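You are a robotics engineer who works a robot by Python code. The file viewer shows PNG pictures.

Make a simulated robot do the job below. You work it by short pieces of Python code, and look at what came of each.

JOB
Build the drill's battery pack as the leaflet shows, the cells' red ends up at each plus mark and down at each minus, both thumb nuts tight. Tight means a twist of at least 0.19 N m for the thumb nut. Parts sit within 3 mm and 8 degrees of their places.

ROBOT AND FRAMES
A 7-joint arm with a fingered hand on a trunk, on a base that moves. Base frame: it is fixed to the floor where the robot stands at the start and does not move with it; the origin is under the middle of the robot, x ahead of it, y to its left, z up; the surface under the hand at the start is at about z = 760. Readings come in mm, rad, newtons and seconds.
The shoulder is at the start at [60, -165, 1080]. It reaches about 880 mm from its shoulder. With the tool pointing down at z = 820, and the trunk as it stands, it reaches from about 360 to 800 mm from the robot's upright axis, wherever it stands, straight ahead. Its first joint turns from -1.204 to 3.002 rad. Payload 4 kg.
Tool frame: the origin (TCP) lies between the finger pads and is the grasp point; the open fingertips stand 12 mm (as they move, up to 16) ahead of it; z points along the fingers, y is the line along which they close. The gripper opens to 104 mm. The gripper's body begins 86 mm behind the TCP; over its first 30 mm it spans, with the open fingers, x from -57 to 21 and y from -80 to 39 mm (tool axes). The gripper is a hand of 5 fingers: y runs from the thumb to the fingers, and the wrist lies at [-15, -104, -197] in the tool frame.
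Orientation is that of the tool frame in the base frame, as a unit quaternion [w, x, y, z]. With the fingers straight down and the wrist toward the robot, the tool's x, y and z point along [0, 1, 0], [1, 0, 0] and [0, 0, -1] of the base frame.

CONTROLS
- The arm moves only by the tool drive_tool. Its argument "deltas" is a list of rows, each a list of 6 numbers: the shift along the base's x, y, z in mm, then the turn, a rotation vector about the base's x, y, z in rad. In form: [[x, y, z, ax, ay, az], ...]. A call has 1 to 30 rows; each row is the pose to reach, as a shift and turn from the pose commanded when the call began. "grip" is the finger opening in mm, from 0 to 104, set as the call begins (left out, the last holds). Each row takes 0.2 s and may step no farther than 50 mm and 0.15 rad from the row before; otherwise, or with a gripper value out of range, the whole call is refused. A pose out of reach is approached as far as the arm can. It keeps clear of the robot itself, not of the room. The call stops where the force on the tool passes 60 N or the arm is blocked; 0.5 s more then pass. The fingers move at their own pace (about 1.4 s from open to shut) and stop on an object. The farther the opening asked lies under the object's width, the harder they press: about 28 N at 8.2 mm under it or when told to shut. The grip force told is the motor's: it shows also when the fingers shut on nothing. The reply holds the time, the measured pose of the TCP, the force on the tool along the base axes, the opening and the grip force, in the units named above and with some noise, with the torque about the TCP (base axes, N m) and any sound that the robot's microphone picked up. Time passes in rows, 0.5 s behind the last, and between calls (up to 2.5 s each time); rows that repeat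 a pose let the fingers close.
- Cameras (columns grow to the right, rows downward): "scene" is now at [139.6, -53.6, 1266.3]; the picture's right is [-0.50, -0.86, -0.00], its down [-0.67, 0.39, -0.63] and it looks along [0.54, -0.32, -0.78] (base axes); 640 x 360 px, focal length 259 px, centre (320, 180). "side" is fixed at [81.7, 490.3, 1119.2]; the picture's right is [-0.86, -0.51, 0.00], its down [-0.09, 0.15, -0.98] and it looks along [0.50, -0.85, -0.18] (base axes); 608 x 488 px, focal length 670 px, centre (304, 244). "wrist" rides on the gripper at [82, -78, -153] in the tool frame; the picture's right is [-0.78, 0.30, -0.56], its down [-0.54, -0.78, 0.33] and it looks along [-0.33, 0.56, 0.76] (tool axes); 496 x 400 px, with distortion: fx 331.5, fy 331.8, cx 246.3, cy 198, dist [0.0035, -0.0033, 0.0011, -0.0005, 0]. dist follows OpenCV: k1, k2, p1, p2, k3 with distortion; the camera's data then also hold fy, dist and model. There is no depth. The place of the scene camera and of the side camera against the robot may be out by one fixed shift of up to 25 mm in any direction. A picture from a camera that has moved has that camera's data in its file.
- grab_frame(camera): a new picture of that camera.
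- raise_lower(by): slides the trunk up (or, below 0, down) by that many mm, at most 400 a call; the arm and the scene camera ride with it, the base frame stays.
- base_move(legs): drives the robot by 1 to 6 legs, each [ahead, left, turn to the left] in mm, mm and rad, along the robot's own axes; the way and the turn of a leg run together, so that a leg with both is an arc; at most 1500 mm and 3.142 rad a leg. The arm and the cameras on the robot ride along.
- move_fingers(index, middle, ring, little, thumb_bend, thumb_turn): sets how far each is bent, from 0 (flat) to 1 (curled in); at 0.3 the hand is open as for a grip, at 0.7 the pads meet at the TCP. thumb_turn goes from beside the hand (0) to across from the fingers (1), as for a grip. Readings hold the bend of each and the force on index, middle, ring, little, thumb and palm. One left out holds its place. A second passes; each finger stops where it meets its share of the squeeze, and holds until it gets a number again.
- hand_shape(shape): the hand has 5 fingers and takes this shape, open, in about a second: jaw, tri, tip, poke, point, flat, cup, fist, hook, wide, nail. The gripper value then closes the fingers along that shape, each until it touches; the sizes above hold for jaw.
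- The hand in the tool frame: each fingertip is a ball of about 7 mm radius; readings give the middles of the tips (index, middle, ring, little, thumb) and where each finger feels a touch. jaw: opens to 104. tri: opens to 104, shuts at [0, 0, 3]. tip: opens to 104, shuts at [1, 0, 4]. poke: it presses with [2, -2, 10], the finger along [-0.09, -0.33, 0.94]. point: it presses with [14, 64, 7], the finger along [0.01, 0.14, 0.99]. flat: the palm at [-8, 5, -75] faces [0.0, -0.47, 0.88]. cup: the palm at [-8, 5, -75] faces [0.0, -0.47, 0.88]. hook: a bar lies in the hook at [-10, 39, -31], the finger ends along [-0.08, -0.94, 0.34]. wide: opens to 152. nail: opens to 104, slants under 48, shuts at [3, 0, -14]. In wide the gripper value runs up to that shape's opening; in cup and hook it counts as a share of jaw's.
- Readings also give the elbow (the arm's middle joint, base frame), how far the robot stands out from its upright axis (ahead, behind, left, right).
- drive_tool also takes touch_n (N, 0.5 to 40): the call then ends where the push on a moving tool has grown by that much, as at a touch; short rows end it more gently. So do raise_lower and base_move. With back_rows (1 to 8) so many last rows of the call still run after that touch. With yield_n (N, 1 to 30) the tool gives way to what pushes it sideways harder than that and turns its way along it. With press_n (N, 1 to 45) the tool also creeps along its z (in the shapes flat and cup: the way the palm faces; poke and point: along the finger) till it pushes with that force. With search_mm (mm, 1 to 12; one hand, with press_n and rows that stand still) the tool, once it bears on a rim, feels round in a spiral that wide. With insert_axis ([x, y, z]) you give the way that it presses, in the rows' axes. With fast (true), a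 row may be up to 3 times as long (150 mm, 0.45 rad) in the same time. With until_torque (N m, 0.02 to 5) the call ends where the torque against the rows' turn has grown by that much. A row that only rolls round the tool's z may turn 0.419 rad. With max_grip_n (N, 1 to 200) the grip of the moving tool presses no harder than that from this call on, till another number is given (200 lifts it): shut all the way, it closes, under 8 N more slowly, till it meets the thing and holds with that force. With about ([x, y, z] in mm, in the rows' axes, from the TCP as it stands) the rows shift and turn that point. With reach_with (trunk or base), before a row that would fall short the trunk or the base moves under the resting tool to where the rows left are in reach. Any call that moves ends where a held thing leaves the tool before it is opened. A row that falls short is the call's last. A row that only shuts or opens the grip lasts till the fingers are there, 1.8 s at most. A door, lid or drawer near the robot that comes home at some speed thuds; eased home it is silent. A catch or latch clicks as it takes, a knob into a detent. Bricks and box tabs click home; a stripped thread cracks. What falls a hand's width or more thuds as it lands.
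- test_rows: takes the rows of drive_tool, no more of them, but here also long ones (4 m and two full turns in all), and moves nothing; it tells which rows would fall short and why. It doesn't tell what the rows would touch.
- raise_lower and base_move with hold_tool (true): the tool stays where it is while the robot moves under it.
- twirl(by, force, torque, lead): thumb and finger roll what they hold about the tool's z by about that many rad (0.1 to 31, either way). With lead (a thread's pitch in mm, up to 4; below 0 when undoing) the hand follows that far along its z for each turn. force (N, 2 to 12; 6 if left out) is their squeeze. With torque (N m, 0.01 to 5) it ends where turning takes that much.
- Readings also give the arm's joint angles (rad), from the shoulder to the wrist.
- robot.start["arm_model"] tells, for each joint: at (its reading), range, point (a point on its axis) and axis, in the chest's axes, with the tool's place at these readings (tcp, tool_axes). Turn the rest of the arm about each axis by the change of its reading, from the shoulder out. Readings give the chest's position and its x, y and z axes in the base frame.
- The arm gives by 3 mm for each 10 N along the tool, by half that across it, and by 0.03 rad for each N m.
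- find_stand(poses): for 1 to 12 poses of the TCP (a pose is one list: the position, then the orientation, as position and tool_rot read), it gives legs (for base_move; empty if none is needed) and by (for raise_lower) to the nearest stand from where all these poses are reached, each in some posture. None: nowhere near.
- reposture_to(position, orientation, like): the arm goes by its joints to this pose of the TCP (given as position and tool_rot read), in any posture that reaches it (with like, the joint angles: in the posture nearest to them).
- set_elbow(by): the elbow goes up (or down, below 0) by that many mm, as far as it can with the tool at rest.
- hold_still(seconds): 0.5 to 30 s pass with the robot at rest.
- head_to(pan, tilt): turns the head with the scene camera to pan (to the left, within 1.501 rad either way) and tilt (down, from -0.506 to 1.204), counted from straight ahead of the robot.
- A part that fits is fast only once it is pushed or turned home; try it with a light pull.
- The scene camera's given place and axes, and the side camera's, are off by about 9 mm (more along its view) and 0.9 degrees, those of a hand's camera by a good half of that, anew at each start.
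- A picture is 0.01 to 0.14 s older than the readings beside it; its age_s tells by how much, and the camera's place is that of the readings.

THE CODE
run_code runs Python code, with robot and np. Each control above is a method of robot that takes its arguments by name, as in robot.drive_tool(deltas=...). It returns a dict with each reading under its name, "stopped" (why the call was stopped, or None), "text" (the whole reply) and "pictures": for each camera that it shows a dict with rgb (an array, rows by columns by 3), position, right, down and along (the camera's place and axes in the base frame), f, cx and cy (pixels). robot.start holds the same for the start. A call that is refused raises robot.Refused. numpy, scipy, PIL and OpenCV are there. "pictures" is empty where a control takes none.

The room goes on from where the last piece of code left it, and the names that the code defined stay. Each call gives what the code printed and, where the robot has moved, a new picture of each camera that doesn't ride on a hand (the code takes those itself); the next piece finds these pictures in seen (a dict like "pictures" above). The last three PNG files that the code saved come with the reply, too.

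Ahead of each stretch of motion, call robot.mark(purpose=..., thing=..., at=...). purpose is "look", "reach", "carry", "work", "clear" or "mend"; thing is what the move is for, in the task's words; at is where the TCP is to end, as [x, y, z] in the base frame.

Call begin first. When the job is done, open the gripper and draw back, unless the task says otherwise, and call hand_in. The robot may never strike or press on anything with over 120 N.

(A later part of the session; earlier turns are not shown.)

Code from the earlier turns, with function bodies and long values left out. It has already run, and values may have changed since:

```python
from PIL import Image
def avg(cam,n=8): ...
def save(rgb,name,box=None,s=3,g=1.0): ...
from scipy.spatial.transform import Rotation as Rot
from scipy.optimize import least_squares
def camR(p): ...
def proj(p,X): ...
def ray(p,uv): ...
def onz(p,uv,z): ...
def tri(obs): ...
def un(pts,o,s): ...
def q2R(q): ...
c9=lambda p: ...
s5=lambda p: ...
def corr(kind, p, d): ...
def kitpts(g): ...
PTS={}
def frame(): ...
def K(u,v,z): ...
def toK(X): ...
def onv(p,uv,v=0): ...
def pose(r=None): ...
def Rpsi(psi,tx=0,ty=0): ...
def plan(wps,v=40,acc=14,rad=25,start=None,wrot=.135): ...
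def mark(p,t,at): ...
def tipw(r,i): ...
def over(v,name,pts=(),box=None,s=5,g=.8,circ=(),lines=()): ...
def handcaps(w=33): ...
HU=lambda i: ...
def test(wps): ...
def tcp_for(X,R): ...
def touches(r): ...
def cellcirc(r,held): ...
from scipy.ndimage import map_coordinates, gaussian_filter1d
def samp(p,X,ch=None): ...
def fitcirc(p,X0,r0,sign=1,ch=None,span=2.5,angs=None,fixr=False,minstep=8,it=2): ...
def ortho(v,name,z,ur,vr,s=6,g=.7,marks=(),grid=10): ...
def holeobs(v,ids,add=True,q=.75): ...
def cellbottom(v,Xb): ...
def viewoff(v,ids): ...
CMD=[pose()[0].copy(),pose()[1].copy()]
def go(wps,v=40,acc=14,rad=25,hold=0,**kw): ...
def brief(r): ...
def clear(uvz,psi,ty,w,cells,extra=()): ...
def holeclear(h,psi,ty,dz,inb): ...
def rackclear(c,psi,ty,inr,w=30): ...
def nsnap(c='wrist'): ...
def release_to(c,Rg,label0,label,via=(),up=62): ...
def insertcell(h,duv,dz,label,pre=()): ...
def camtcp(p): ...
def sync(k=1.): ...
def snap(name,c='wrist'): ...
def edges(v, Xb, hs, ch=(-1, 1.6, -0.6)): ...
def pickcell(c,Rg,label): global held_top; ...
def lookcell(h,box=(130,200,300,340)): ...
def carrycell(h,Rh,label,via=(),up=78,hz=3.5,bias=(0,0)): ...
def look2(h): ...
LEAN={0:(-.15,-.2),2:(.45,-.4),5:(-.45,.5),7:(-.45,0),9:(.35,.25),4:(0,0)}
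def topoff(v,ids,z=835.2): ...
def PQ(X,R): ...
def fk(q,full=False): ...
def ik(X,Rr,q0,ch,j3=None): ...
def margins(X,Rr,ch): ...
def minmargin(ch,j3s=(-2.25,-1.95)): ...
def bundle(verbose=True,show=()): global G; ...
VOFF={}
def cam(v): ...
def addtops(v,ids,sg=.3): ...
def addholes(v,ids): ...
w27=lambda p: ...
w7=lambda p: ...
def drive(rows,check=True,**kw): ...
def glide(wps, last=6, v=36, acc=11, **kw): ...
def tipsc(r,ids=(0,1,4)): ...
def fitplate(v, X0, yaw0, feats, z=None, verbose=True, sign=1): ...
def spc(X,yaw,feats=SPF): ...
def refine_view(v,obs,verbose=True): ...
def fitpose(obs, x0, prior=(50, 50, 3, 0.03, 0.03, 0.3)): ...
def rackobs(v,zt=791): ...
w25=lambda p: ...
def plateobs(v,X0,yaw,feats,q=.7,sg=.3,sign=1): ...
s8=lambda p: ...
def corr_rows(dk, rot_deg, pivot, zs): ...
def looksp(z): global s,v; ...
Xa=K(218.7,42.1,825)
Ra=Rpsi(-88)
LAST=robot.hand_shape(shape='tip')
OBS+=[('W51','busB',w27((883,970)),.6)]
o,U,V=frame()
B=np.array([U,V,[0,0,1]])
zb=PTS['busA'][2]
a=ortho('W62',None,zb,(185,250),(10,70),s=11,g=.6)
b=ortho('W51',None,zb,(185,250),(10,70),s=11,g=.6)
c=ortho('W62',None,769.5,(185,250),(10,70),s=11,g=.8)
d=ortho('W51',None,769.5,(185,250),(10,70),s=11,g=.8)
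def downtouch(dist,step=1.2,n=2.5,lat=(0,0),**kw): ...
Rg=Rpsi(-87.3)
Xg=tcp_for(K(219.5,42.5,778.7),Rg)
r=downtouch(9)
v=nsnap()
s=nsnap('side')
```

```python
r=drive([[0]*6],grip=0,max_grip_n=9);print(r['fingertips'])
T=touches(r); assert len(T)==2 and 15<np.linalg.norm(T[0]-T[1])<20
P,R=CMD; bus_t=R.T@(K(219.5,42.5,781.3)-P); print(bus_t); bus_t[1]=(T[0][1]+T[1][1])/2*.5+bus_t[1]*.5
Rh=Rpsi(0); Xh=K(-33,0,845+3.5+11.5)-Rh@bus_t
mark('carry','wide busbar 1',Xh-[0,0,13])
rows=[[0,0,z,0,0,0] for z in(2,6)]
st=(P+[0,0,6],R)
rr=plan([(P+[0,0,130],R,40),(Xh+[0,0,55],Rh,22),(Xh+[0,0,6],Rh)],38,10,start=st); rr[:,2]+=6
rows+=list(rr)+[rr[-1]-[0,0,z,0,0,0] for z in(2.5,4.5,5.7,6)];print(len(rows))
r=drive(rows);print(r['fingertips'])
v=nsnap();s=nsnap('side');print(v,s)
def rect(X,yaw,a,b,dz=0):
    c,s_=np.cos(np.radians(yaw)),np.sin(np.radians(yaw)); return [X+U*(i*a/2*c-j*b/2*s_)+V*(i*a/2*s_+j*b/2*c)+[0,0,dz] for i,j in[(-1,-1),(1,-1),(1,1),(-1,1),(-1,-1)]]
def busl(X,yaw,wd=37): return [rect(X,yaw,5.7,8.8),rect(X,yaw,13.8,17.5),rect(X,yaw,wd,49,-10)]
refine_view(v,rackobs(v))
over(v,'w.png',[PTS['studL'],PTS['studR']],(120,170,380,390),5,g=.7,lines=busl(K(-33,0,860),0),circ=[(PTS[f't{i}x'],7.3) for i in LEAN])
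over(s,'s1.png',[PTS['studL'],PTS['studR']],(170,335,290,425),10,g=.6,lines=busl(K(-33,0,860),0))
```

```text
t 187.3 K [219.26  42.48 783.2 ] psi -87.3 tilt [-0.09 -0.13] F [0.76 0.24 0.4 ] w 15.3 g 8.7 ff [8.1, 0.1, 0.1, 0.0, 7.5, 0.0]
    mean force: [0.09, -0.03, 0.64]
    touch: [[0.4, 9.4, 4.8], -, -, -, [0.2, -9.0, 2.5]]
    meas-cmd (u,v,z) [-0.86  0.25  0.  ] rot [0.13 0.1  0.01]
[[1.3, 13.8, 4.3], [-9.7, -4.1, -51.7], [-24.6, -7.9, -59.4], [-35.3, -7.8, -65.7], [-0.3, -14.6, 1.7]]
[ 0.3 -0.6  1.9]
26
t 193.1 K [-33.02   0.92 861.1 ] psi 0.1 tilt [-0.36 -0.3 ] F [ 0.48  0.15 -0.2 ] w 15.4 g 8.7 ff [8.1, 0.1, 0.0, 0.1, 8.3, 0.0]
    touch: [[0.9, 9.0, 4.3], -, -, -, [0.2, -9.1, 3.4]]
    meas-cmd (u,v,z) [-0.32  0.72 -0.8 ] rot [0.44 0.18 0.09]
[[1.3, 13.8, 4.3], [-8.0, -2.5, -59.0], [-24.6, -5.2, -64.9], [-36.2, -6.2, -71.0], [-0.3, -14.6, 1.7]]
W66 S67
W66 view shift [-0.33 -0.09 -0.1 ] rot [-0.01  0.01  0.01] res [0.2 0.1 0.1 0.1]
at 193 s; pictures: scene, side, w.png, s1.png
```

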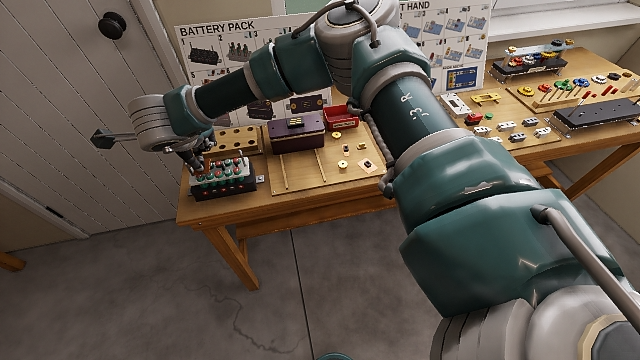

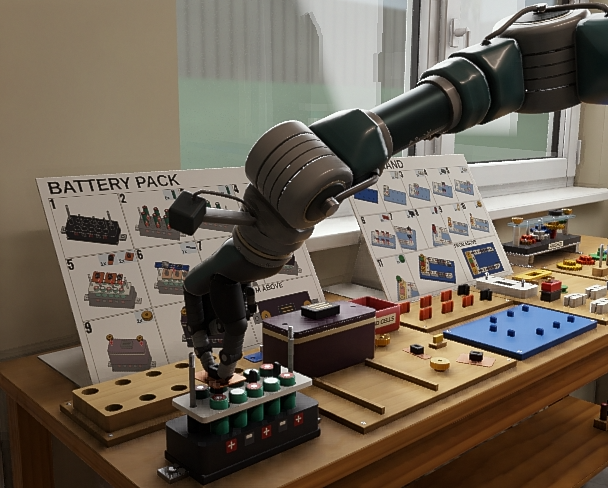

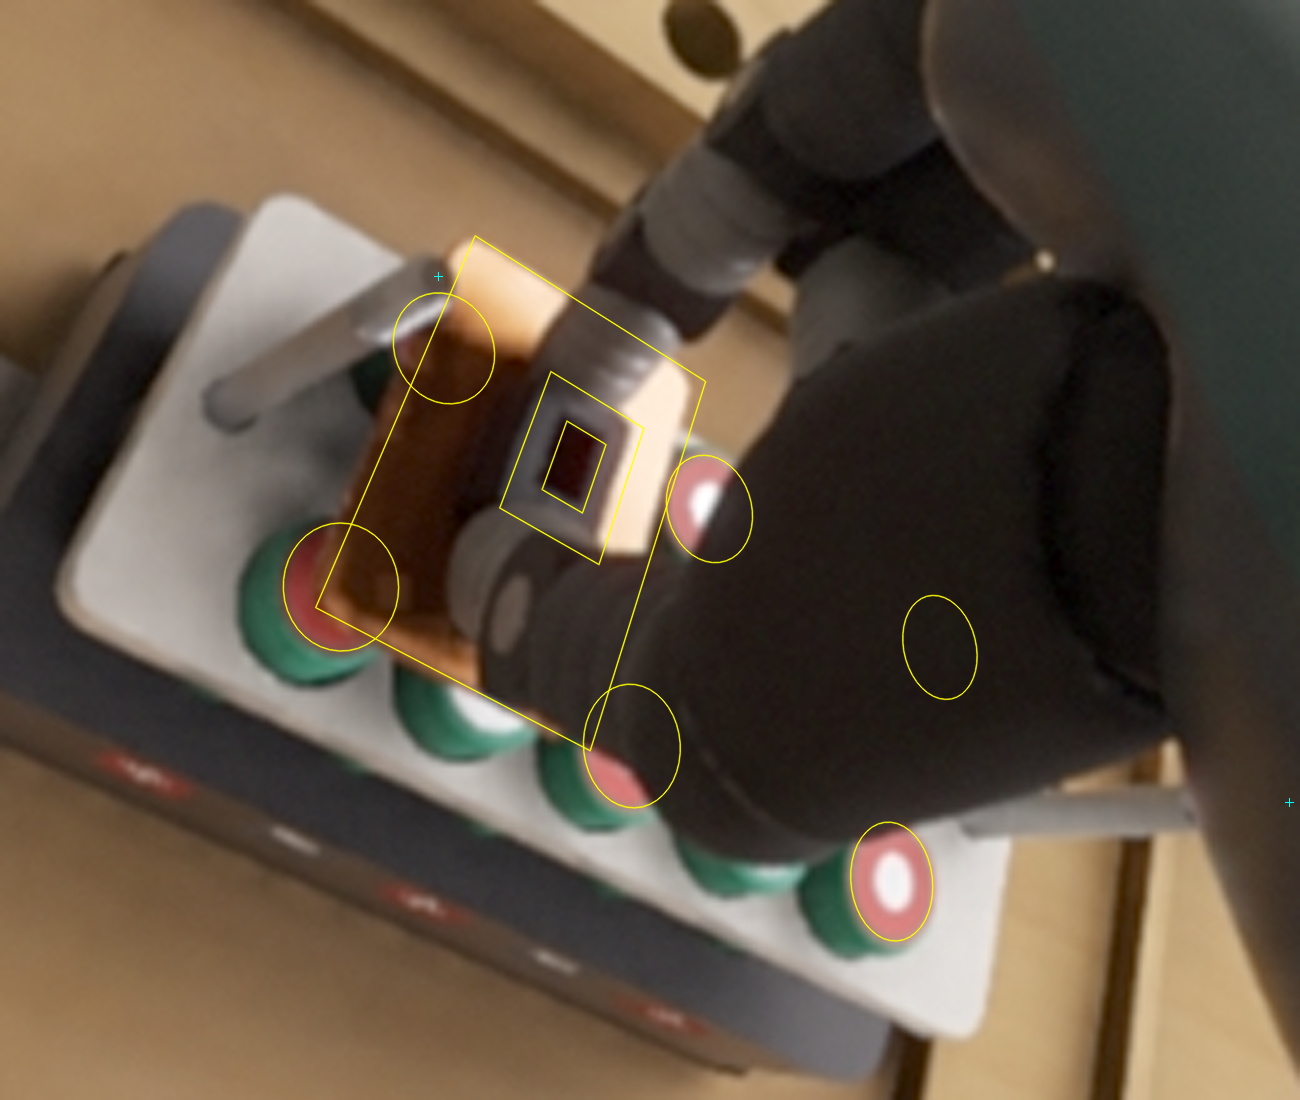

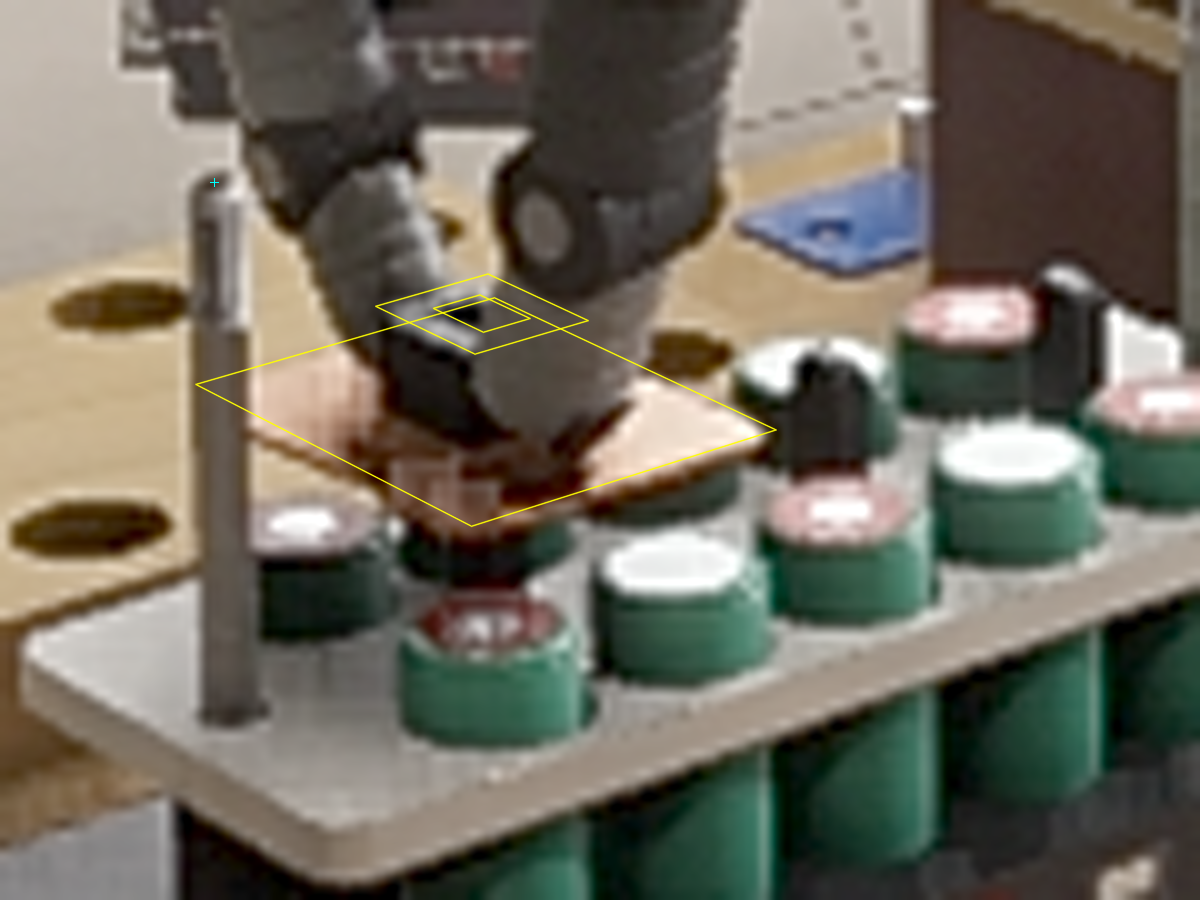

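```python
def edgefit(segs,x0,prior=(5,5,1.5,.02,.02,.1),rng=(3.,2.,1.5),draw=True):
    # segs: (view, a, b) in part axes; finds the strongest colour edge near each
    x0=np.array(x0,float);x=x0.copy();cs={v:cam(v) for v,*_ in segs}
    W=lambda x,L:K(0,0,0)+(x[:3]+Rot.from_rotvec(x[3:]).apply(L))@B
    for R_ in rng:
        M=[]
        for v,a,b in segs:
            a=np.array(a,float);b=np.array(b,float);p=cs[v];e=proj(p,W(x,np.array([a,b])));d=e[1]-e[0];n=max(3,int(np.linalg.norm(d)/2));nr=np.array([-d[1],d[0]])/np.linalg.norm(d)
            L=a+np.linspace(0,1,n)[:,None]*(b-a);uv=proj(p,W(x,L));t=np.arange(-R_-1,R_+1.01,.1);Q=uv[:,None]+t[None,:,None]*nr
            im=255*(np.asarray(p['rgb'],float)/255)
            I=np.stack([map_coordinates(im[...,c],[Q[...,1],Q[...,0]],order=1) for c in range(3)],-1)
            I=gaussian_filter1d(I,1,axis=0); g=np.linalg.norm(gaussian_filter1d(I,6,axis=1,order=1),axis=2)*10; g[:,:10]=0;g[:,-10:]=0;j=g.argmax(1)
            ok=(j>10)&(j<len(t)-11)&(g.max(1)>5)
            if ok.any(): M.append((v,L[ok],(uv+t[j][:,None]*nr)[ok],nr,np.sqrt(min(1,6/ok.sum()))/.3))
        f=lambda x:np.r_[np.concatenate([(proj(cs[v],W(x,L))-q)@nr*w for v,L,q,nr,w in M]),(x-x0)/np.array(prior)]
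        s=least_squares(f,x,x_scale=[1,1,1,.01,.01,.01],loss='soft_l1',f_scale=1);x=s.x
    print('pose',x[:3],'rot',np.degrees(x[3:]),'sd',np.sqrt(np.diag(np.linalg.inv(s.jac.T@s.jac)))*[1,1,1,57,57,57]);print('  res px',[ '%s:%.1f(%d)'%(v[0],np.median((proj(cs[v],W(x,L))-q)@nr),len(L)) for v,L,q,nr,w in M])
    return x,(lambda L:W(x,np.array(L,float)))
def boxl(Wp,a,b,z=0,c=(0,0)): return [Wp((c[0]+i*a/2,c[1]+j*b/2,z)) for i,j in[(-1,-1),(1,-1),(1,1),(-1,1),(-1,-1)]]
def slotsegs(v): return [(v,(-2.85,-3,0),(-2.85,3,0)),(v,(2.85,-3,0),(2.85,3,0)),(v,(-1.7,4.4,0),(1.7,4.4,0)),(v,(-1.7,-4.4,0),(1.7,-4.4,0))]
def bussegs(v,s,wd=37):
    h=wd/2
    return slotsegs(v)+[(v,(-h,-20,-10),(-h,8,-10)),(v,(-h+3,24.5,-10),(-5,24.5,-10)),(v,(h,8,-10),(h,21,-10)),(v,(-h+3,-24.5,-11),(-2,-24.5,-11)),(v,(6.9,-5,0),(6.9,6,0)),
     (s,(1,-24.5,-10),(h-3,-24.5,-10)),(s,(h,-21,-10),(h,-8,-10)),(s,(-h+5,24.5,-10),(-4,24.5,-10)),(s,(-h,4,-10),(-h,17,-10))]
x,Wp=edgefit(bussegs(v,s),[-33,0,860,0,0,0]);print('slot mouth',toK(Wp((0,0,-11.5))))
L=[boxl(Wp,5.7,8.8),boxl(Wp,13.8,17.5),boxl(Wp,37,49,-10)]
over(v,'w.png',[],(170,205,280,325),9,g=.7,lines=L);over(s,'s1.png',[],(180,350,260,400),14,g=.6,lines=L)
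a=ortho('W60',None,845,(-45,-20),(-12,12),s=20,g=.5,grid=5);b=ortho('W32',None,845,(0,25),(-12,12),s=20,g=.5,grid=5);c=ortho('W24',None,845,(32,57),(-12,12),s=20,g=.5,grid=5)
Image.fromarray(np.hstack([a,b,c])).save('w1.png')
```

```text
pose [-34.06   0.42 859.37] rot [-0.24 -0.12  1.  ] sd [0.12 0.14 0.18 0.35 0.36 0.43]
  res px ['W:-0.5(4)', 'W:-1.2(4)', 'W:1.0(3)', 'W:0.4(3)', 'W:0.4(16)', 'W:0.1(7)', 'W:0.0(9)', 'W:-0.8(10)', 'W:0.0(8)', 'S:-0.4(6)', 'S:-0.5(4)', 'S:-0.3(4)', 'S:-0.1(4)']
slot mouth [-34.04   0.37 847.87]
at 193 s; pictures: w.png, s1.png, w1.png
```

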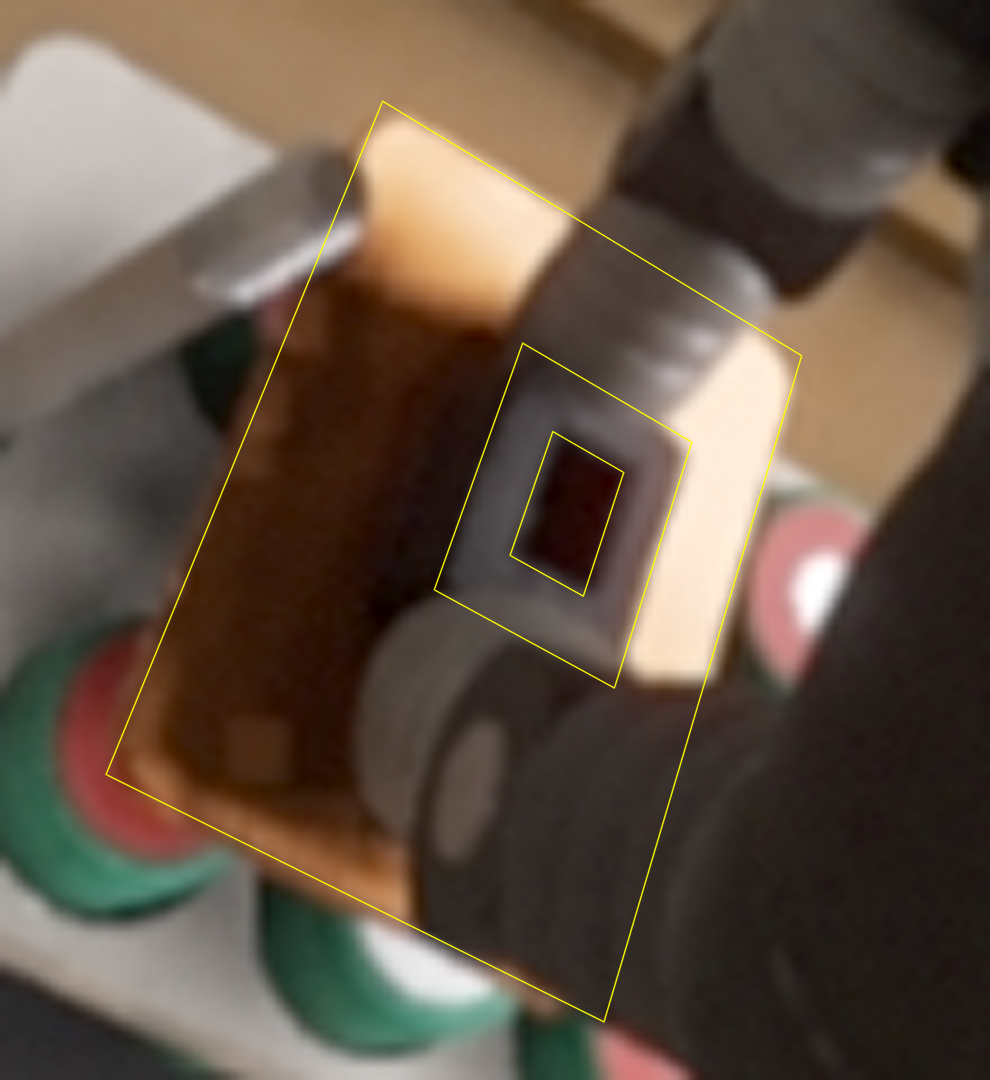

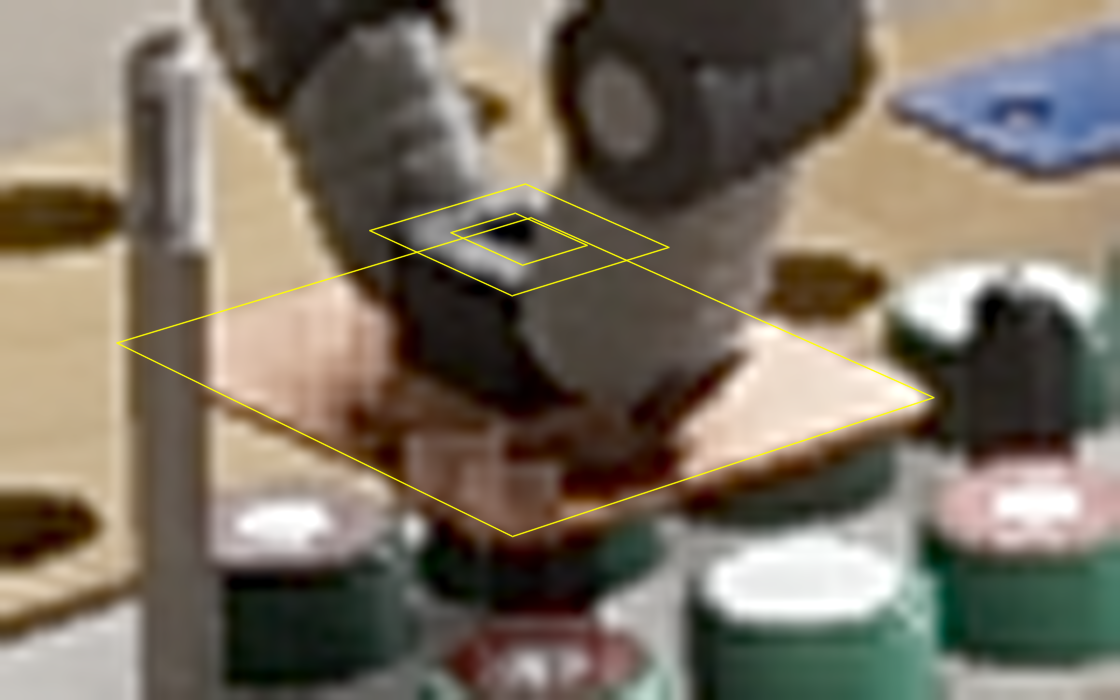

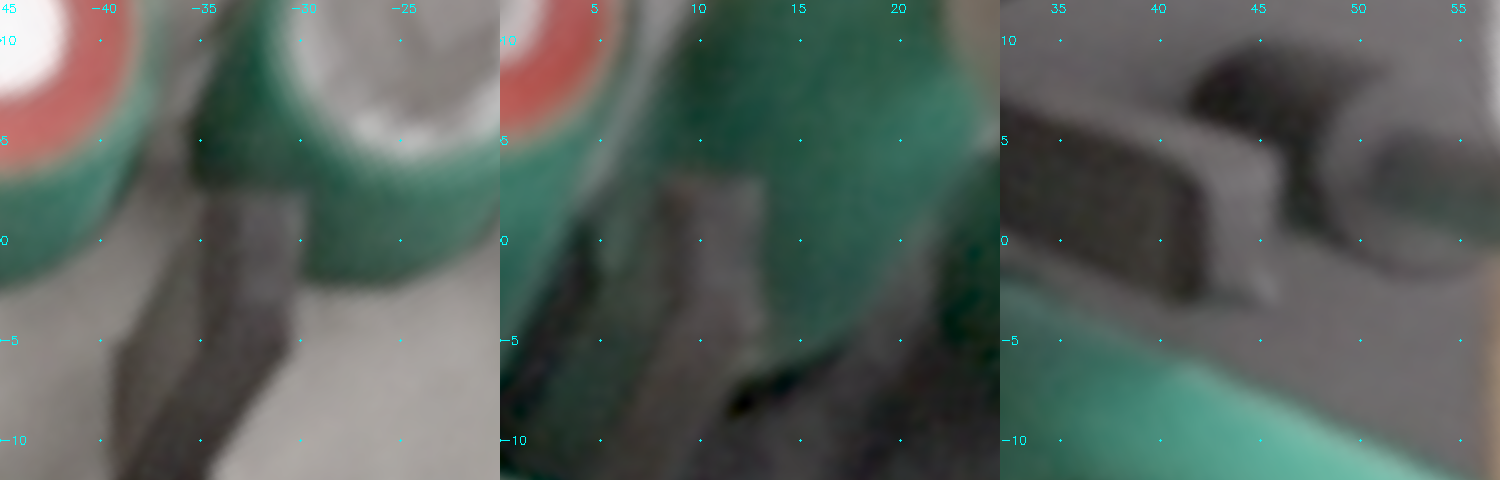

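```python
def seatbus(x,Wp,u0,extra=3):
    m=toK(Wp((0,0,-11.5))); D=m[2]-835.3
    zs=[0.4,1.2]+list(np.arange(2.5,D+extra+.1,1.4))
    z0=CMD[0][2]
    r=drive(corr_rows((u0-m[0],-m[1],0),(0,0,-np.degrees(x[5])),Wp((0,0,-11.5)),zs),touch_n=3)
    print('mouth now at',m[2]-(z0-CMD[0][2]));return m[2]-(z0-CMD[0][2])
zm=seatbus(x,Wp,-33)
v=nsnap();s=nsnap('side')
over(v,'w.png',[],(150,190,300,340),6,g=.7)
over(s,'s1.png',[],(170,335,290,425),10,g=.6,lines=busl(K(-33,0,846.8),0)[2:])
a=ortho('C0',None,781,(320,420),(-65,80),s=6,g=.9);b=ortho('W51',None,781,(320,420),(-65,80),s=6,g=.8);c=ortho('C0',None,771,(350,420),(-65,80),s=6,g=.9)
Image.fromarray(np.hstack([a,b[:,200:],c])).save('w1.png')
```

```text
t 196.2 K [-32.04   0.81 848.9 ] psi -0.9 tilt [0.23 0.12] F [-1.94 -1.14 -0.5 ] w 15.9 g 8.6 ff [7.9, 0.0, 0.1, 0.0, 8.4, 0.1]
    touch: [[0.9, 8.9, 4.3], -, -, -, [0.2, -9.2, 1.5]]
    stopped in row 12: the force on the tool changed by as much as was asked; the commanded pose now lies on the row's line, as far along as the tool got
    meas-cmd (u,v,z) [-0.38  1.    0.  ] rot [-0.25 -0.04  0.11]
mouth now at 834.8713884825842
at 196 s; pictures: scene, side, w.png, s1.png, w1.png
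```

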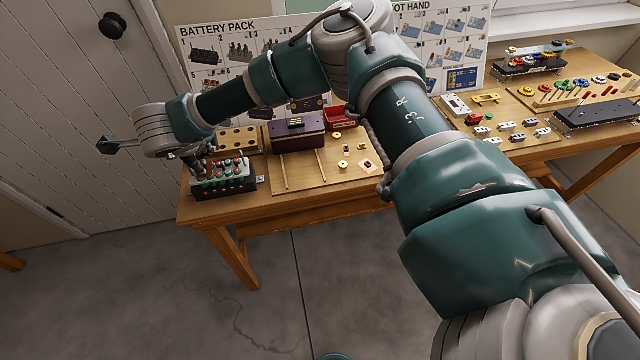

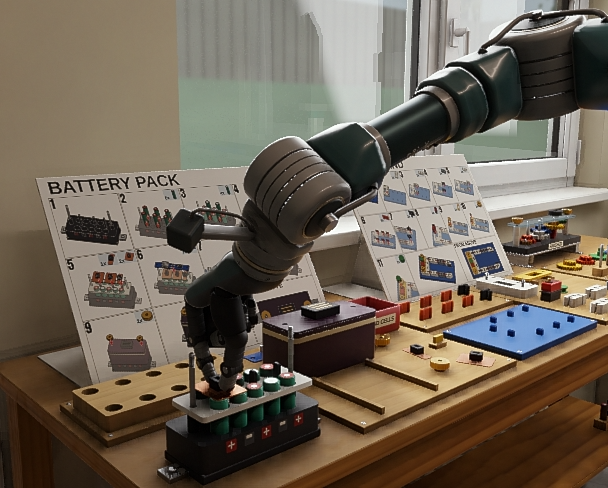

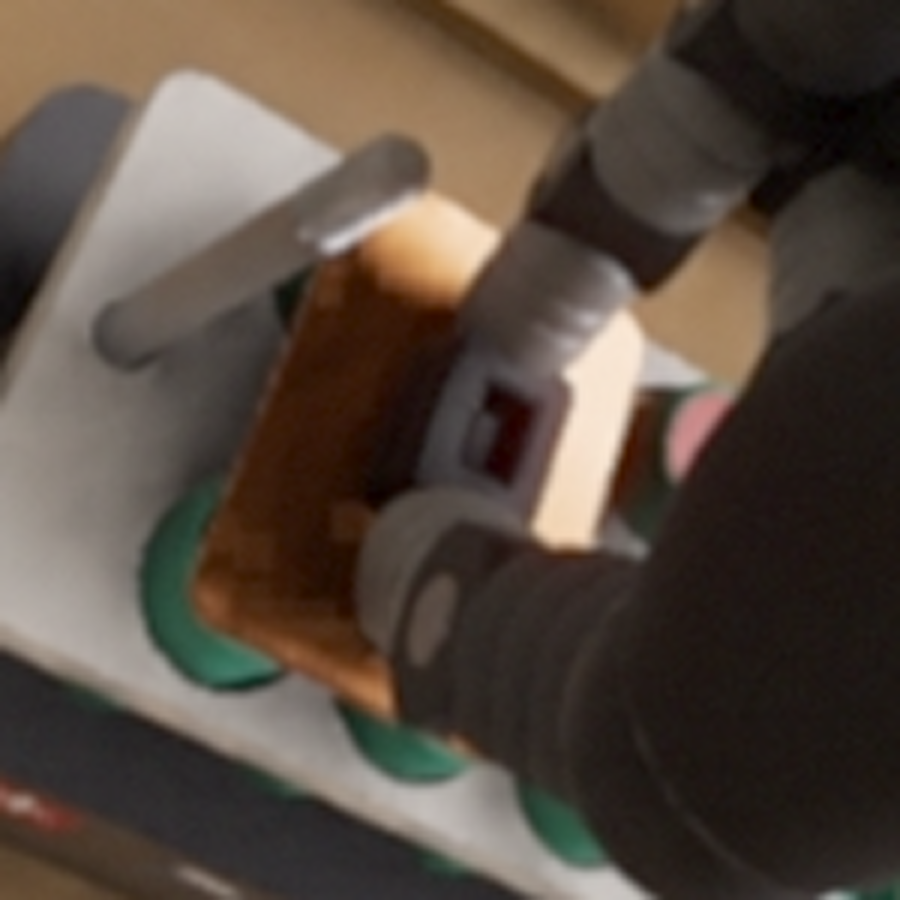

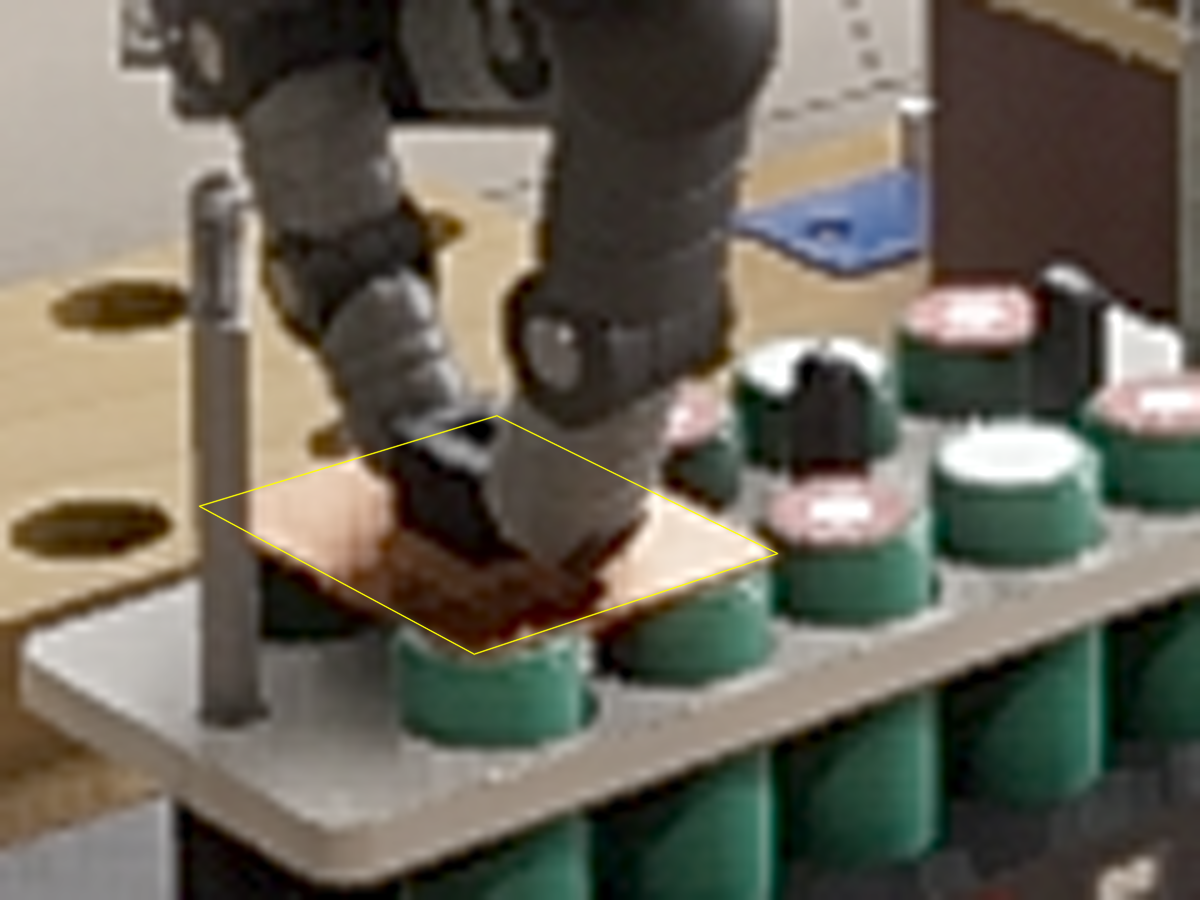

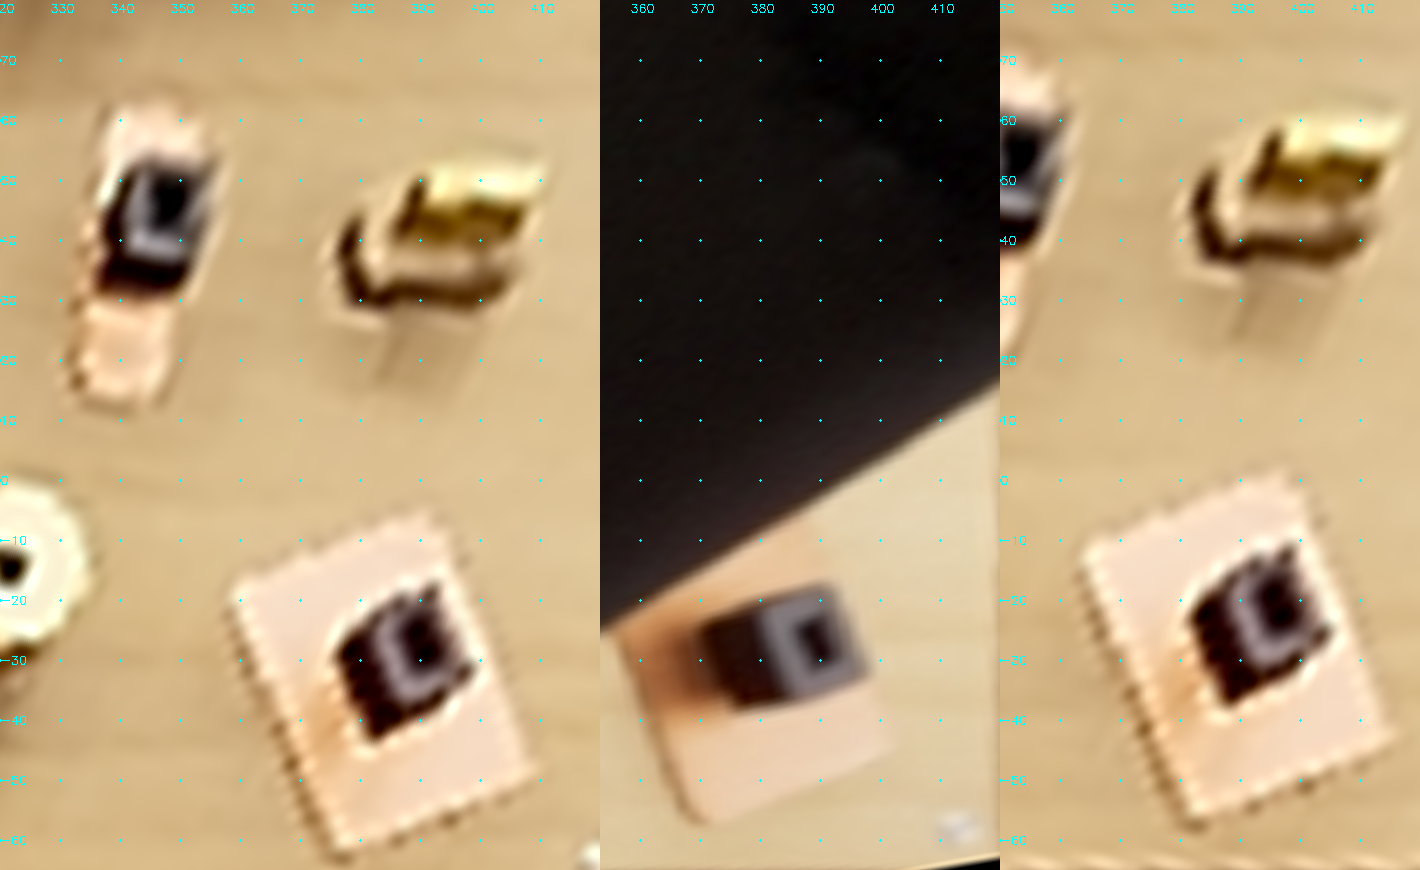

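```python
mark('clear','wide busbar 1',CMD[0]+[0,0,60])
r=drive([[0]*6],grip=27)
Rg=Rpsi(22.5);Xg=tcp_for(K(389.3,-27.1,779.7),Rg)
mark('reach','wide busbar 2',Xg)
r=glide([(CMD[0]+[0,0,72],CMD[1],18),(K(120,-10,915),Rpsi(8),50),(Xg+[0,0,85],Rg,50),(Xg+[0,0,18],Rg)],last=4,v=42,acc=12)
v=nsnap();s=nsnap('side');print(v,s)
over(v,'w.png',[PTS[n] for n in['busA','covL','covR','pFL','pFR','nutA','nutB','busB','busN','fuse','bluS','rhS']],None,2.7,g=.8)
over(s,'s1.png',[],(170,335,290,425),8,g=.6,lines=busl(K(-33,0,846.8),0)[1:])
ortho(v,'w1.png',781.3,(300,430),(-65,115),s=7,g=.8,marks=[toK(PTS[n]) for n in('busB','busN')])
```

```text
t 197.8 K [-31.32   0.2  848.7 ] psi -0.9 tilt [0.21 0.28] F [ 0.22 -0.35  0.8 ] w 28.2 g 0.0 ff [0.6, 0.0, 0.1, 0.0, 0.5, 0.1]
    mean force: [-0.17, 0.5, 0.64]
    touch: [[3.3, 21.4, 11.8], -, -, -, [3.5, -22.5, 12.2]]
    meas-cmd (u,v,z) [ 0.34  0.39 -0.2 ] rot [-0.28 -0.2   0.11]
t 202.2 K [390.06 -25.63 800.4 ] psi 22.4 tilt [-0.1   0.05] F [ 0.41 -0.29  0.5 ] w 29.4 g 0.0 ff [0.1, 0.0, 0.0, 0.0, 0.0, 0.0]
    meas-cmd (u,v,z) [ 0.71  0.8  -0.8 ] rot [ 0.08 -0.08 -0.06]
W70 S71
at 202 s; pictures: scene, side, w.png, s1.png, w1.png
```

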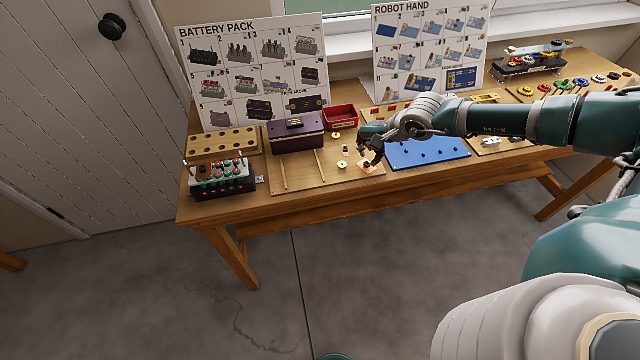

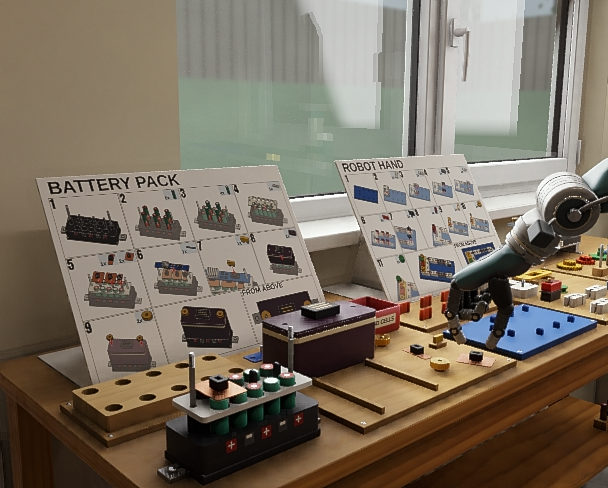

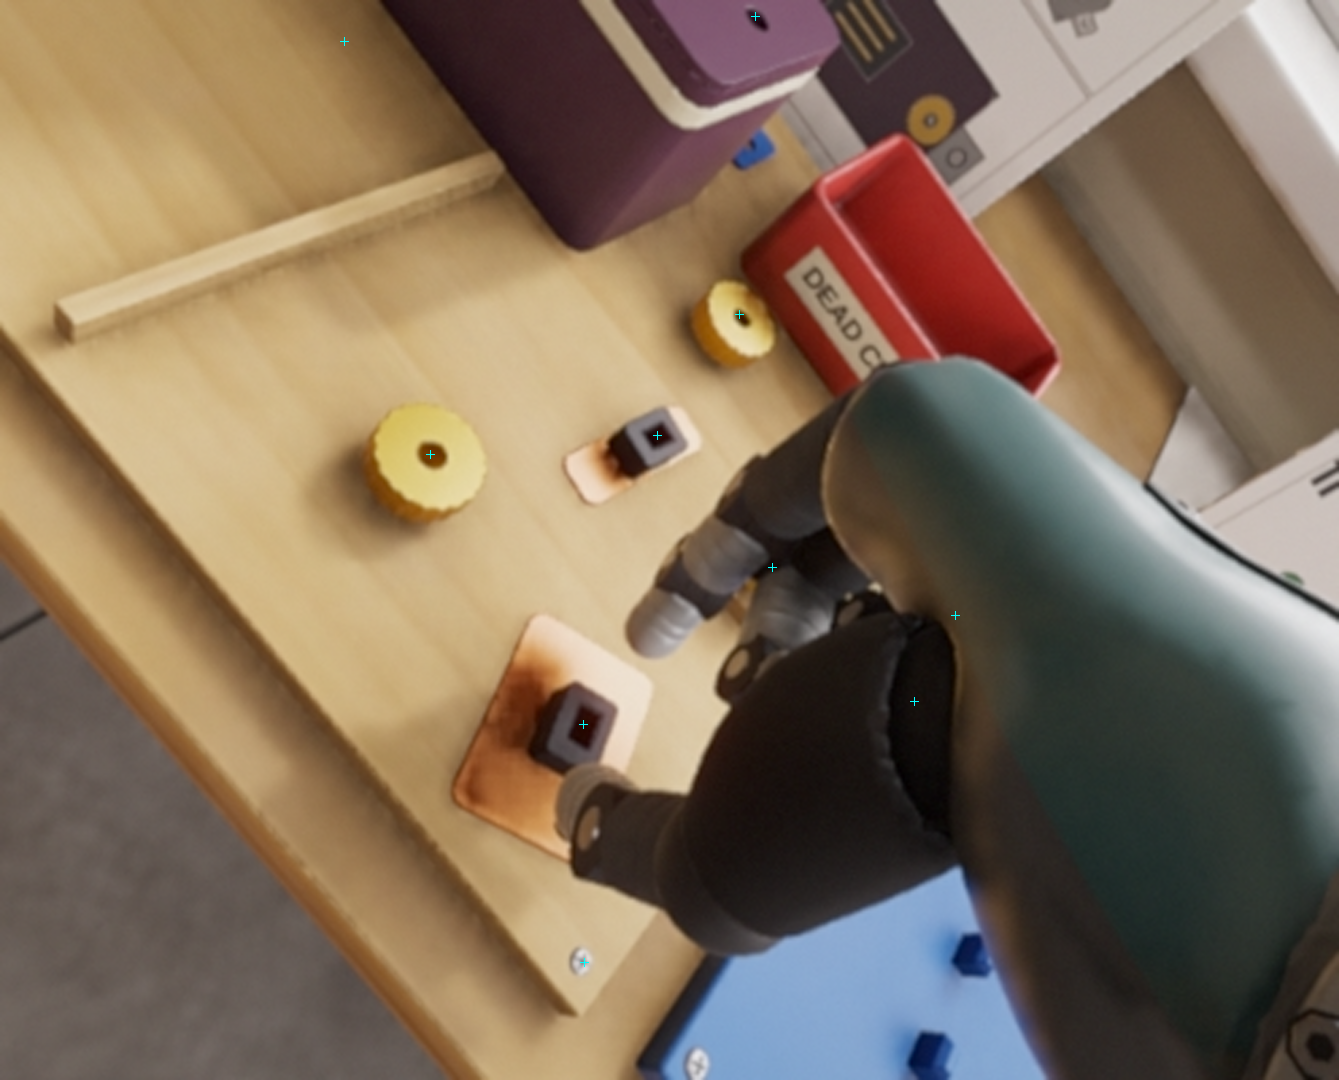

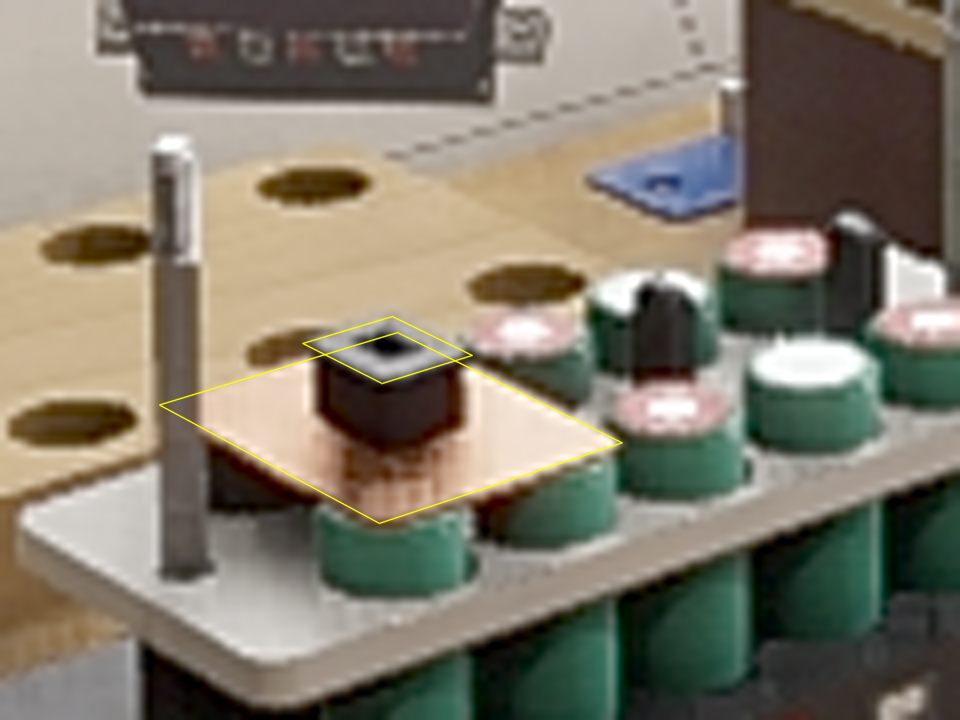

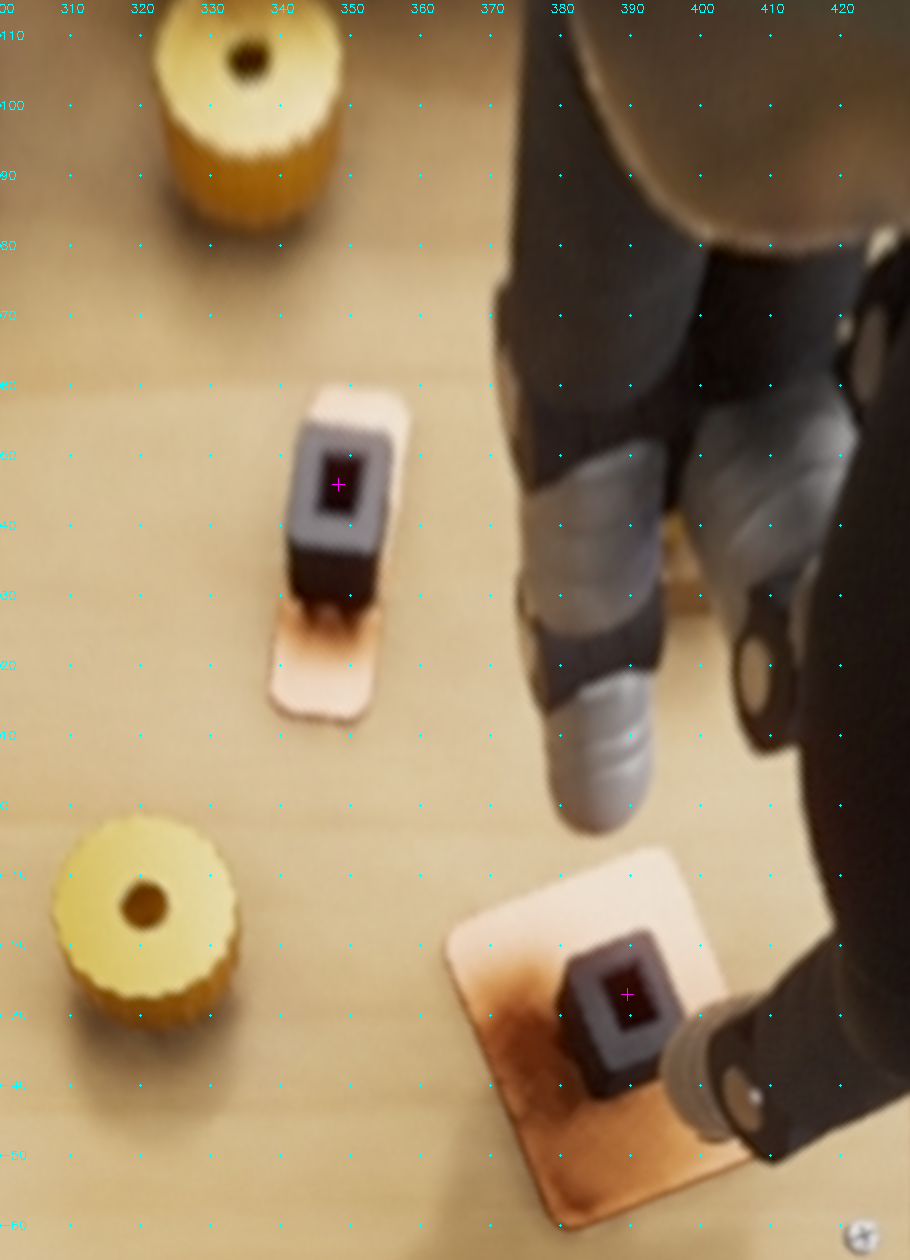

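```python
OBS+=[('W70',n,w27(uv),sg) for n,(uv,sg) in dict(covR=((758,19),.6),busB=((585,725),.5),busN=((659,436),.5),nutA=((432,455),.4),nutB=((743,318),.4),pFR=((581,961),.5)).items()]
def pickbus(Xb,Rg,label,ztouch=783.2):
    global bus_t
    Xg=tcp_for(Xb-[0,0,1.6],Rg); mark('reach',label,Xg)
    d=Xg-CMD[0]; zs=np.r_[np.linspace(0,-d[2]-4,4)[1:],-d[2]-4+np.arange(1,8)*1.2]
    rv=Rot.from_matrix(Rg@CMD[1].T).as_rotvec()
    r=drive([np.r_[d[:2],-z,rv] for z in zs],touch_n=2.5,grip=27)
    assert r['stopped'] and abs(CMD[0][2]-Xg[2])<2.5
    r=drive([[0]*6],grip=0,max_grip_n=9)
    T=touches(r); assert len(T)==2 and 15<np.linalg.norm(T[0]-T[1])<20.5
    P,R=CMD; bus_t=R.T@(Xb-P); print(bus_t); bus_t[1]=(T[0][1]+T[1][1])/2*.5+bus_t[1]*.5
def carrybus(u0,Rh,label,via,up=85):
    P,R=CMD; Xh=K(u0,0,845+3.5+11.5)-Rh@bus_t
    mark('carry',label,Xh-[0,0,13])
    rows=[[0,0,z,0,0,0] for z in(2,6)]
    rr=plan([(P+[0,0,up],R,50)]+via+[(Xh+[0,0,55],Rh,22),(Xh+[0,0,6],Rh)],42,11,start=(P+[0,0,6],R)); rr[:,2]+=6
    rows+=list(rr)+[rr[-1]-[0,0,z,0,0,0] for z in(2.5,4.5,5.7,6)]
    r=drive(rows)
pickbus(K(389.6,-27.3,781.3),Rpsi(22.3),'wide busbar 2')
carrybus(11,Rpsi(0),'wide busbar 2',[(K(150,-10,915),Rpsi(6),50)])
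v=nsnap();s=nsnap('side');print(v,s)
refine_view(v,rackobs(v))
x,Wp=edgefit(bussegs(v,s),[11,0,860,0,0,0]);print('slot mouth',toK(Wp((0,0,-11.5))))
L=[boxl(Wp,5.7,8.8),boxl(Wp,13.8,17.5),boxl(Wp,37,49,-10)]
over(v,'w.png',[PTS['studL']],(110,160,300,350),6,g=.7,lines=L+[rect(K(-33,0,847),0,5.7,8.8)]);over(s,'s1.png',[],(200,340,300,410),11,g=.6,lines=L)
```

```text
t 204.7 K [390.39 -27.   783.  ] psi 22.4 tilt [-0.1   0.05] F [-0.62  0.96  1.3 ] w 22.7 g 8.1 ff [3.4, 0.1, 0.0, 0.0, 3.4, 0.1]
    touch: [[0.3, 9.7, 3.0], -, -, -, [0.9, -9.4, 1.6]]
    stopped in row 10: the force on the tool changed by as much as was asked; the commanded pose now lies on the row's line, as far along as the tool got
    meas-cmd (u,v,z) [ 0.74 -0.37  0.  ] rot [ 0.08 -0.08  0.14]
t 206.0 K [389.04 -26.06 781.9 ] psi 22.4 tilt [-0.1   0.05] F [-0.01 -0.95  2.6 ] w 19.5 g 8.9 ff [7.0, 0.1, 0.0, 0.0, 6.6, 0.1]
    mean force: [0.16, -0.43, 0.87]
    touch: [[1.3, 10.4, 2.7], -, -, -, [0.2, -7.8, 1.4]]
    meas-cmd (u,v,z) [-0.61  0.57 -1.1 ] rot [ 0.08 -0.08  0.14]
[ 0.3 -0.6  1.7]
t 211.4 K [  9.79  -2.36 860.8 ] psi -0.2 tilt [ 0.18 -0.14] F [-0.2  -0.69 -0.8 ] w 19.4 g 8.8 ff [6.5, 0.0, 0.0, 0.0, 6.5, 0.0]
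    touch: [[-0.3, 9.9, 3.0], -, -, -, [-0.3, -8.5, 2.0]]
    meas-cmd (u,v,z) [-1.51 -2.01 -0.9 ] rot [-0.14  0.19 -0.17]
W72 S73
W72 view shift [-1.42 -0.08 -0.12] rot [-0.    0.07  0.07] res [0.5 0.3 0.3 0.1 0.3 0.1 0.1]
pose [ 12.91  -0.74 858.81] rot [-2.33  3.65 -3.99] sd [0.18 0.21 0.24 0.36 0.55 0.71]
  res px ['W:-0.3(4)', 'W:1.5(2)', 'W:-0.1(1)', 'W:0.8(5)', 'W:-0.2(7)', 'W:0.5(9)', 'W:0.0(10)', 'S:-0.4(5)', 'S:-0.1(4)', 'S:0.0(3)', 'S:-1.0(1)']
slot mouth [ 12.16  -1.19 847.34]
at 211 s; pictures: scene, side, w.png, s1.png
```

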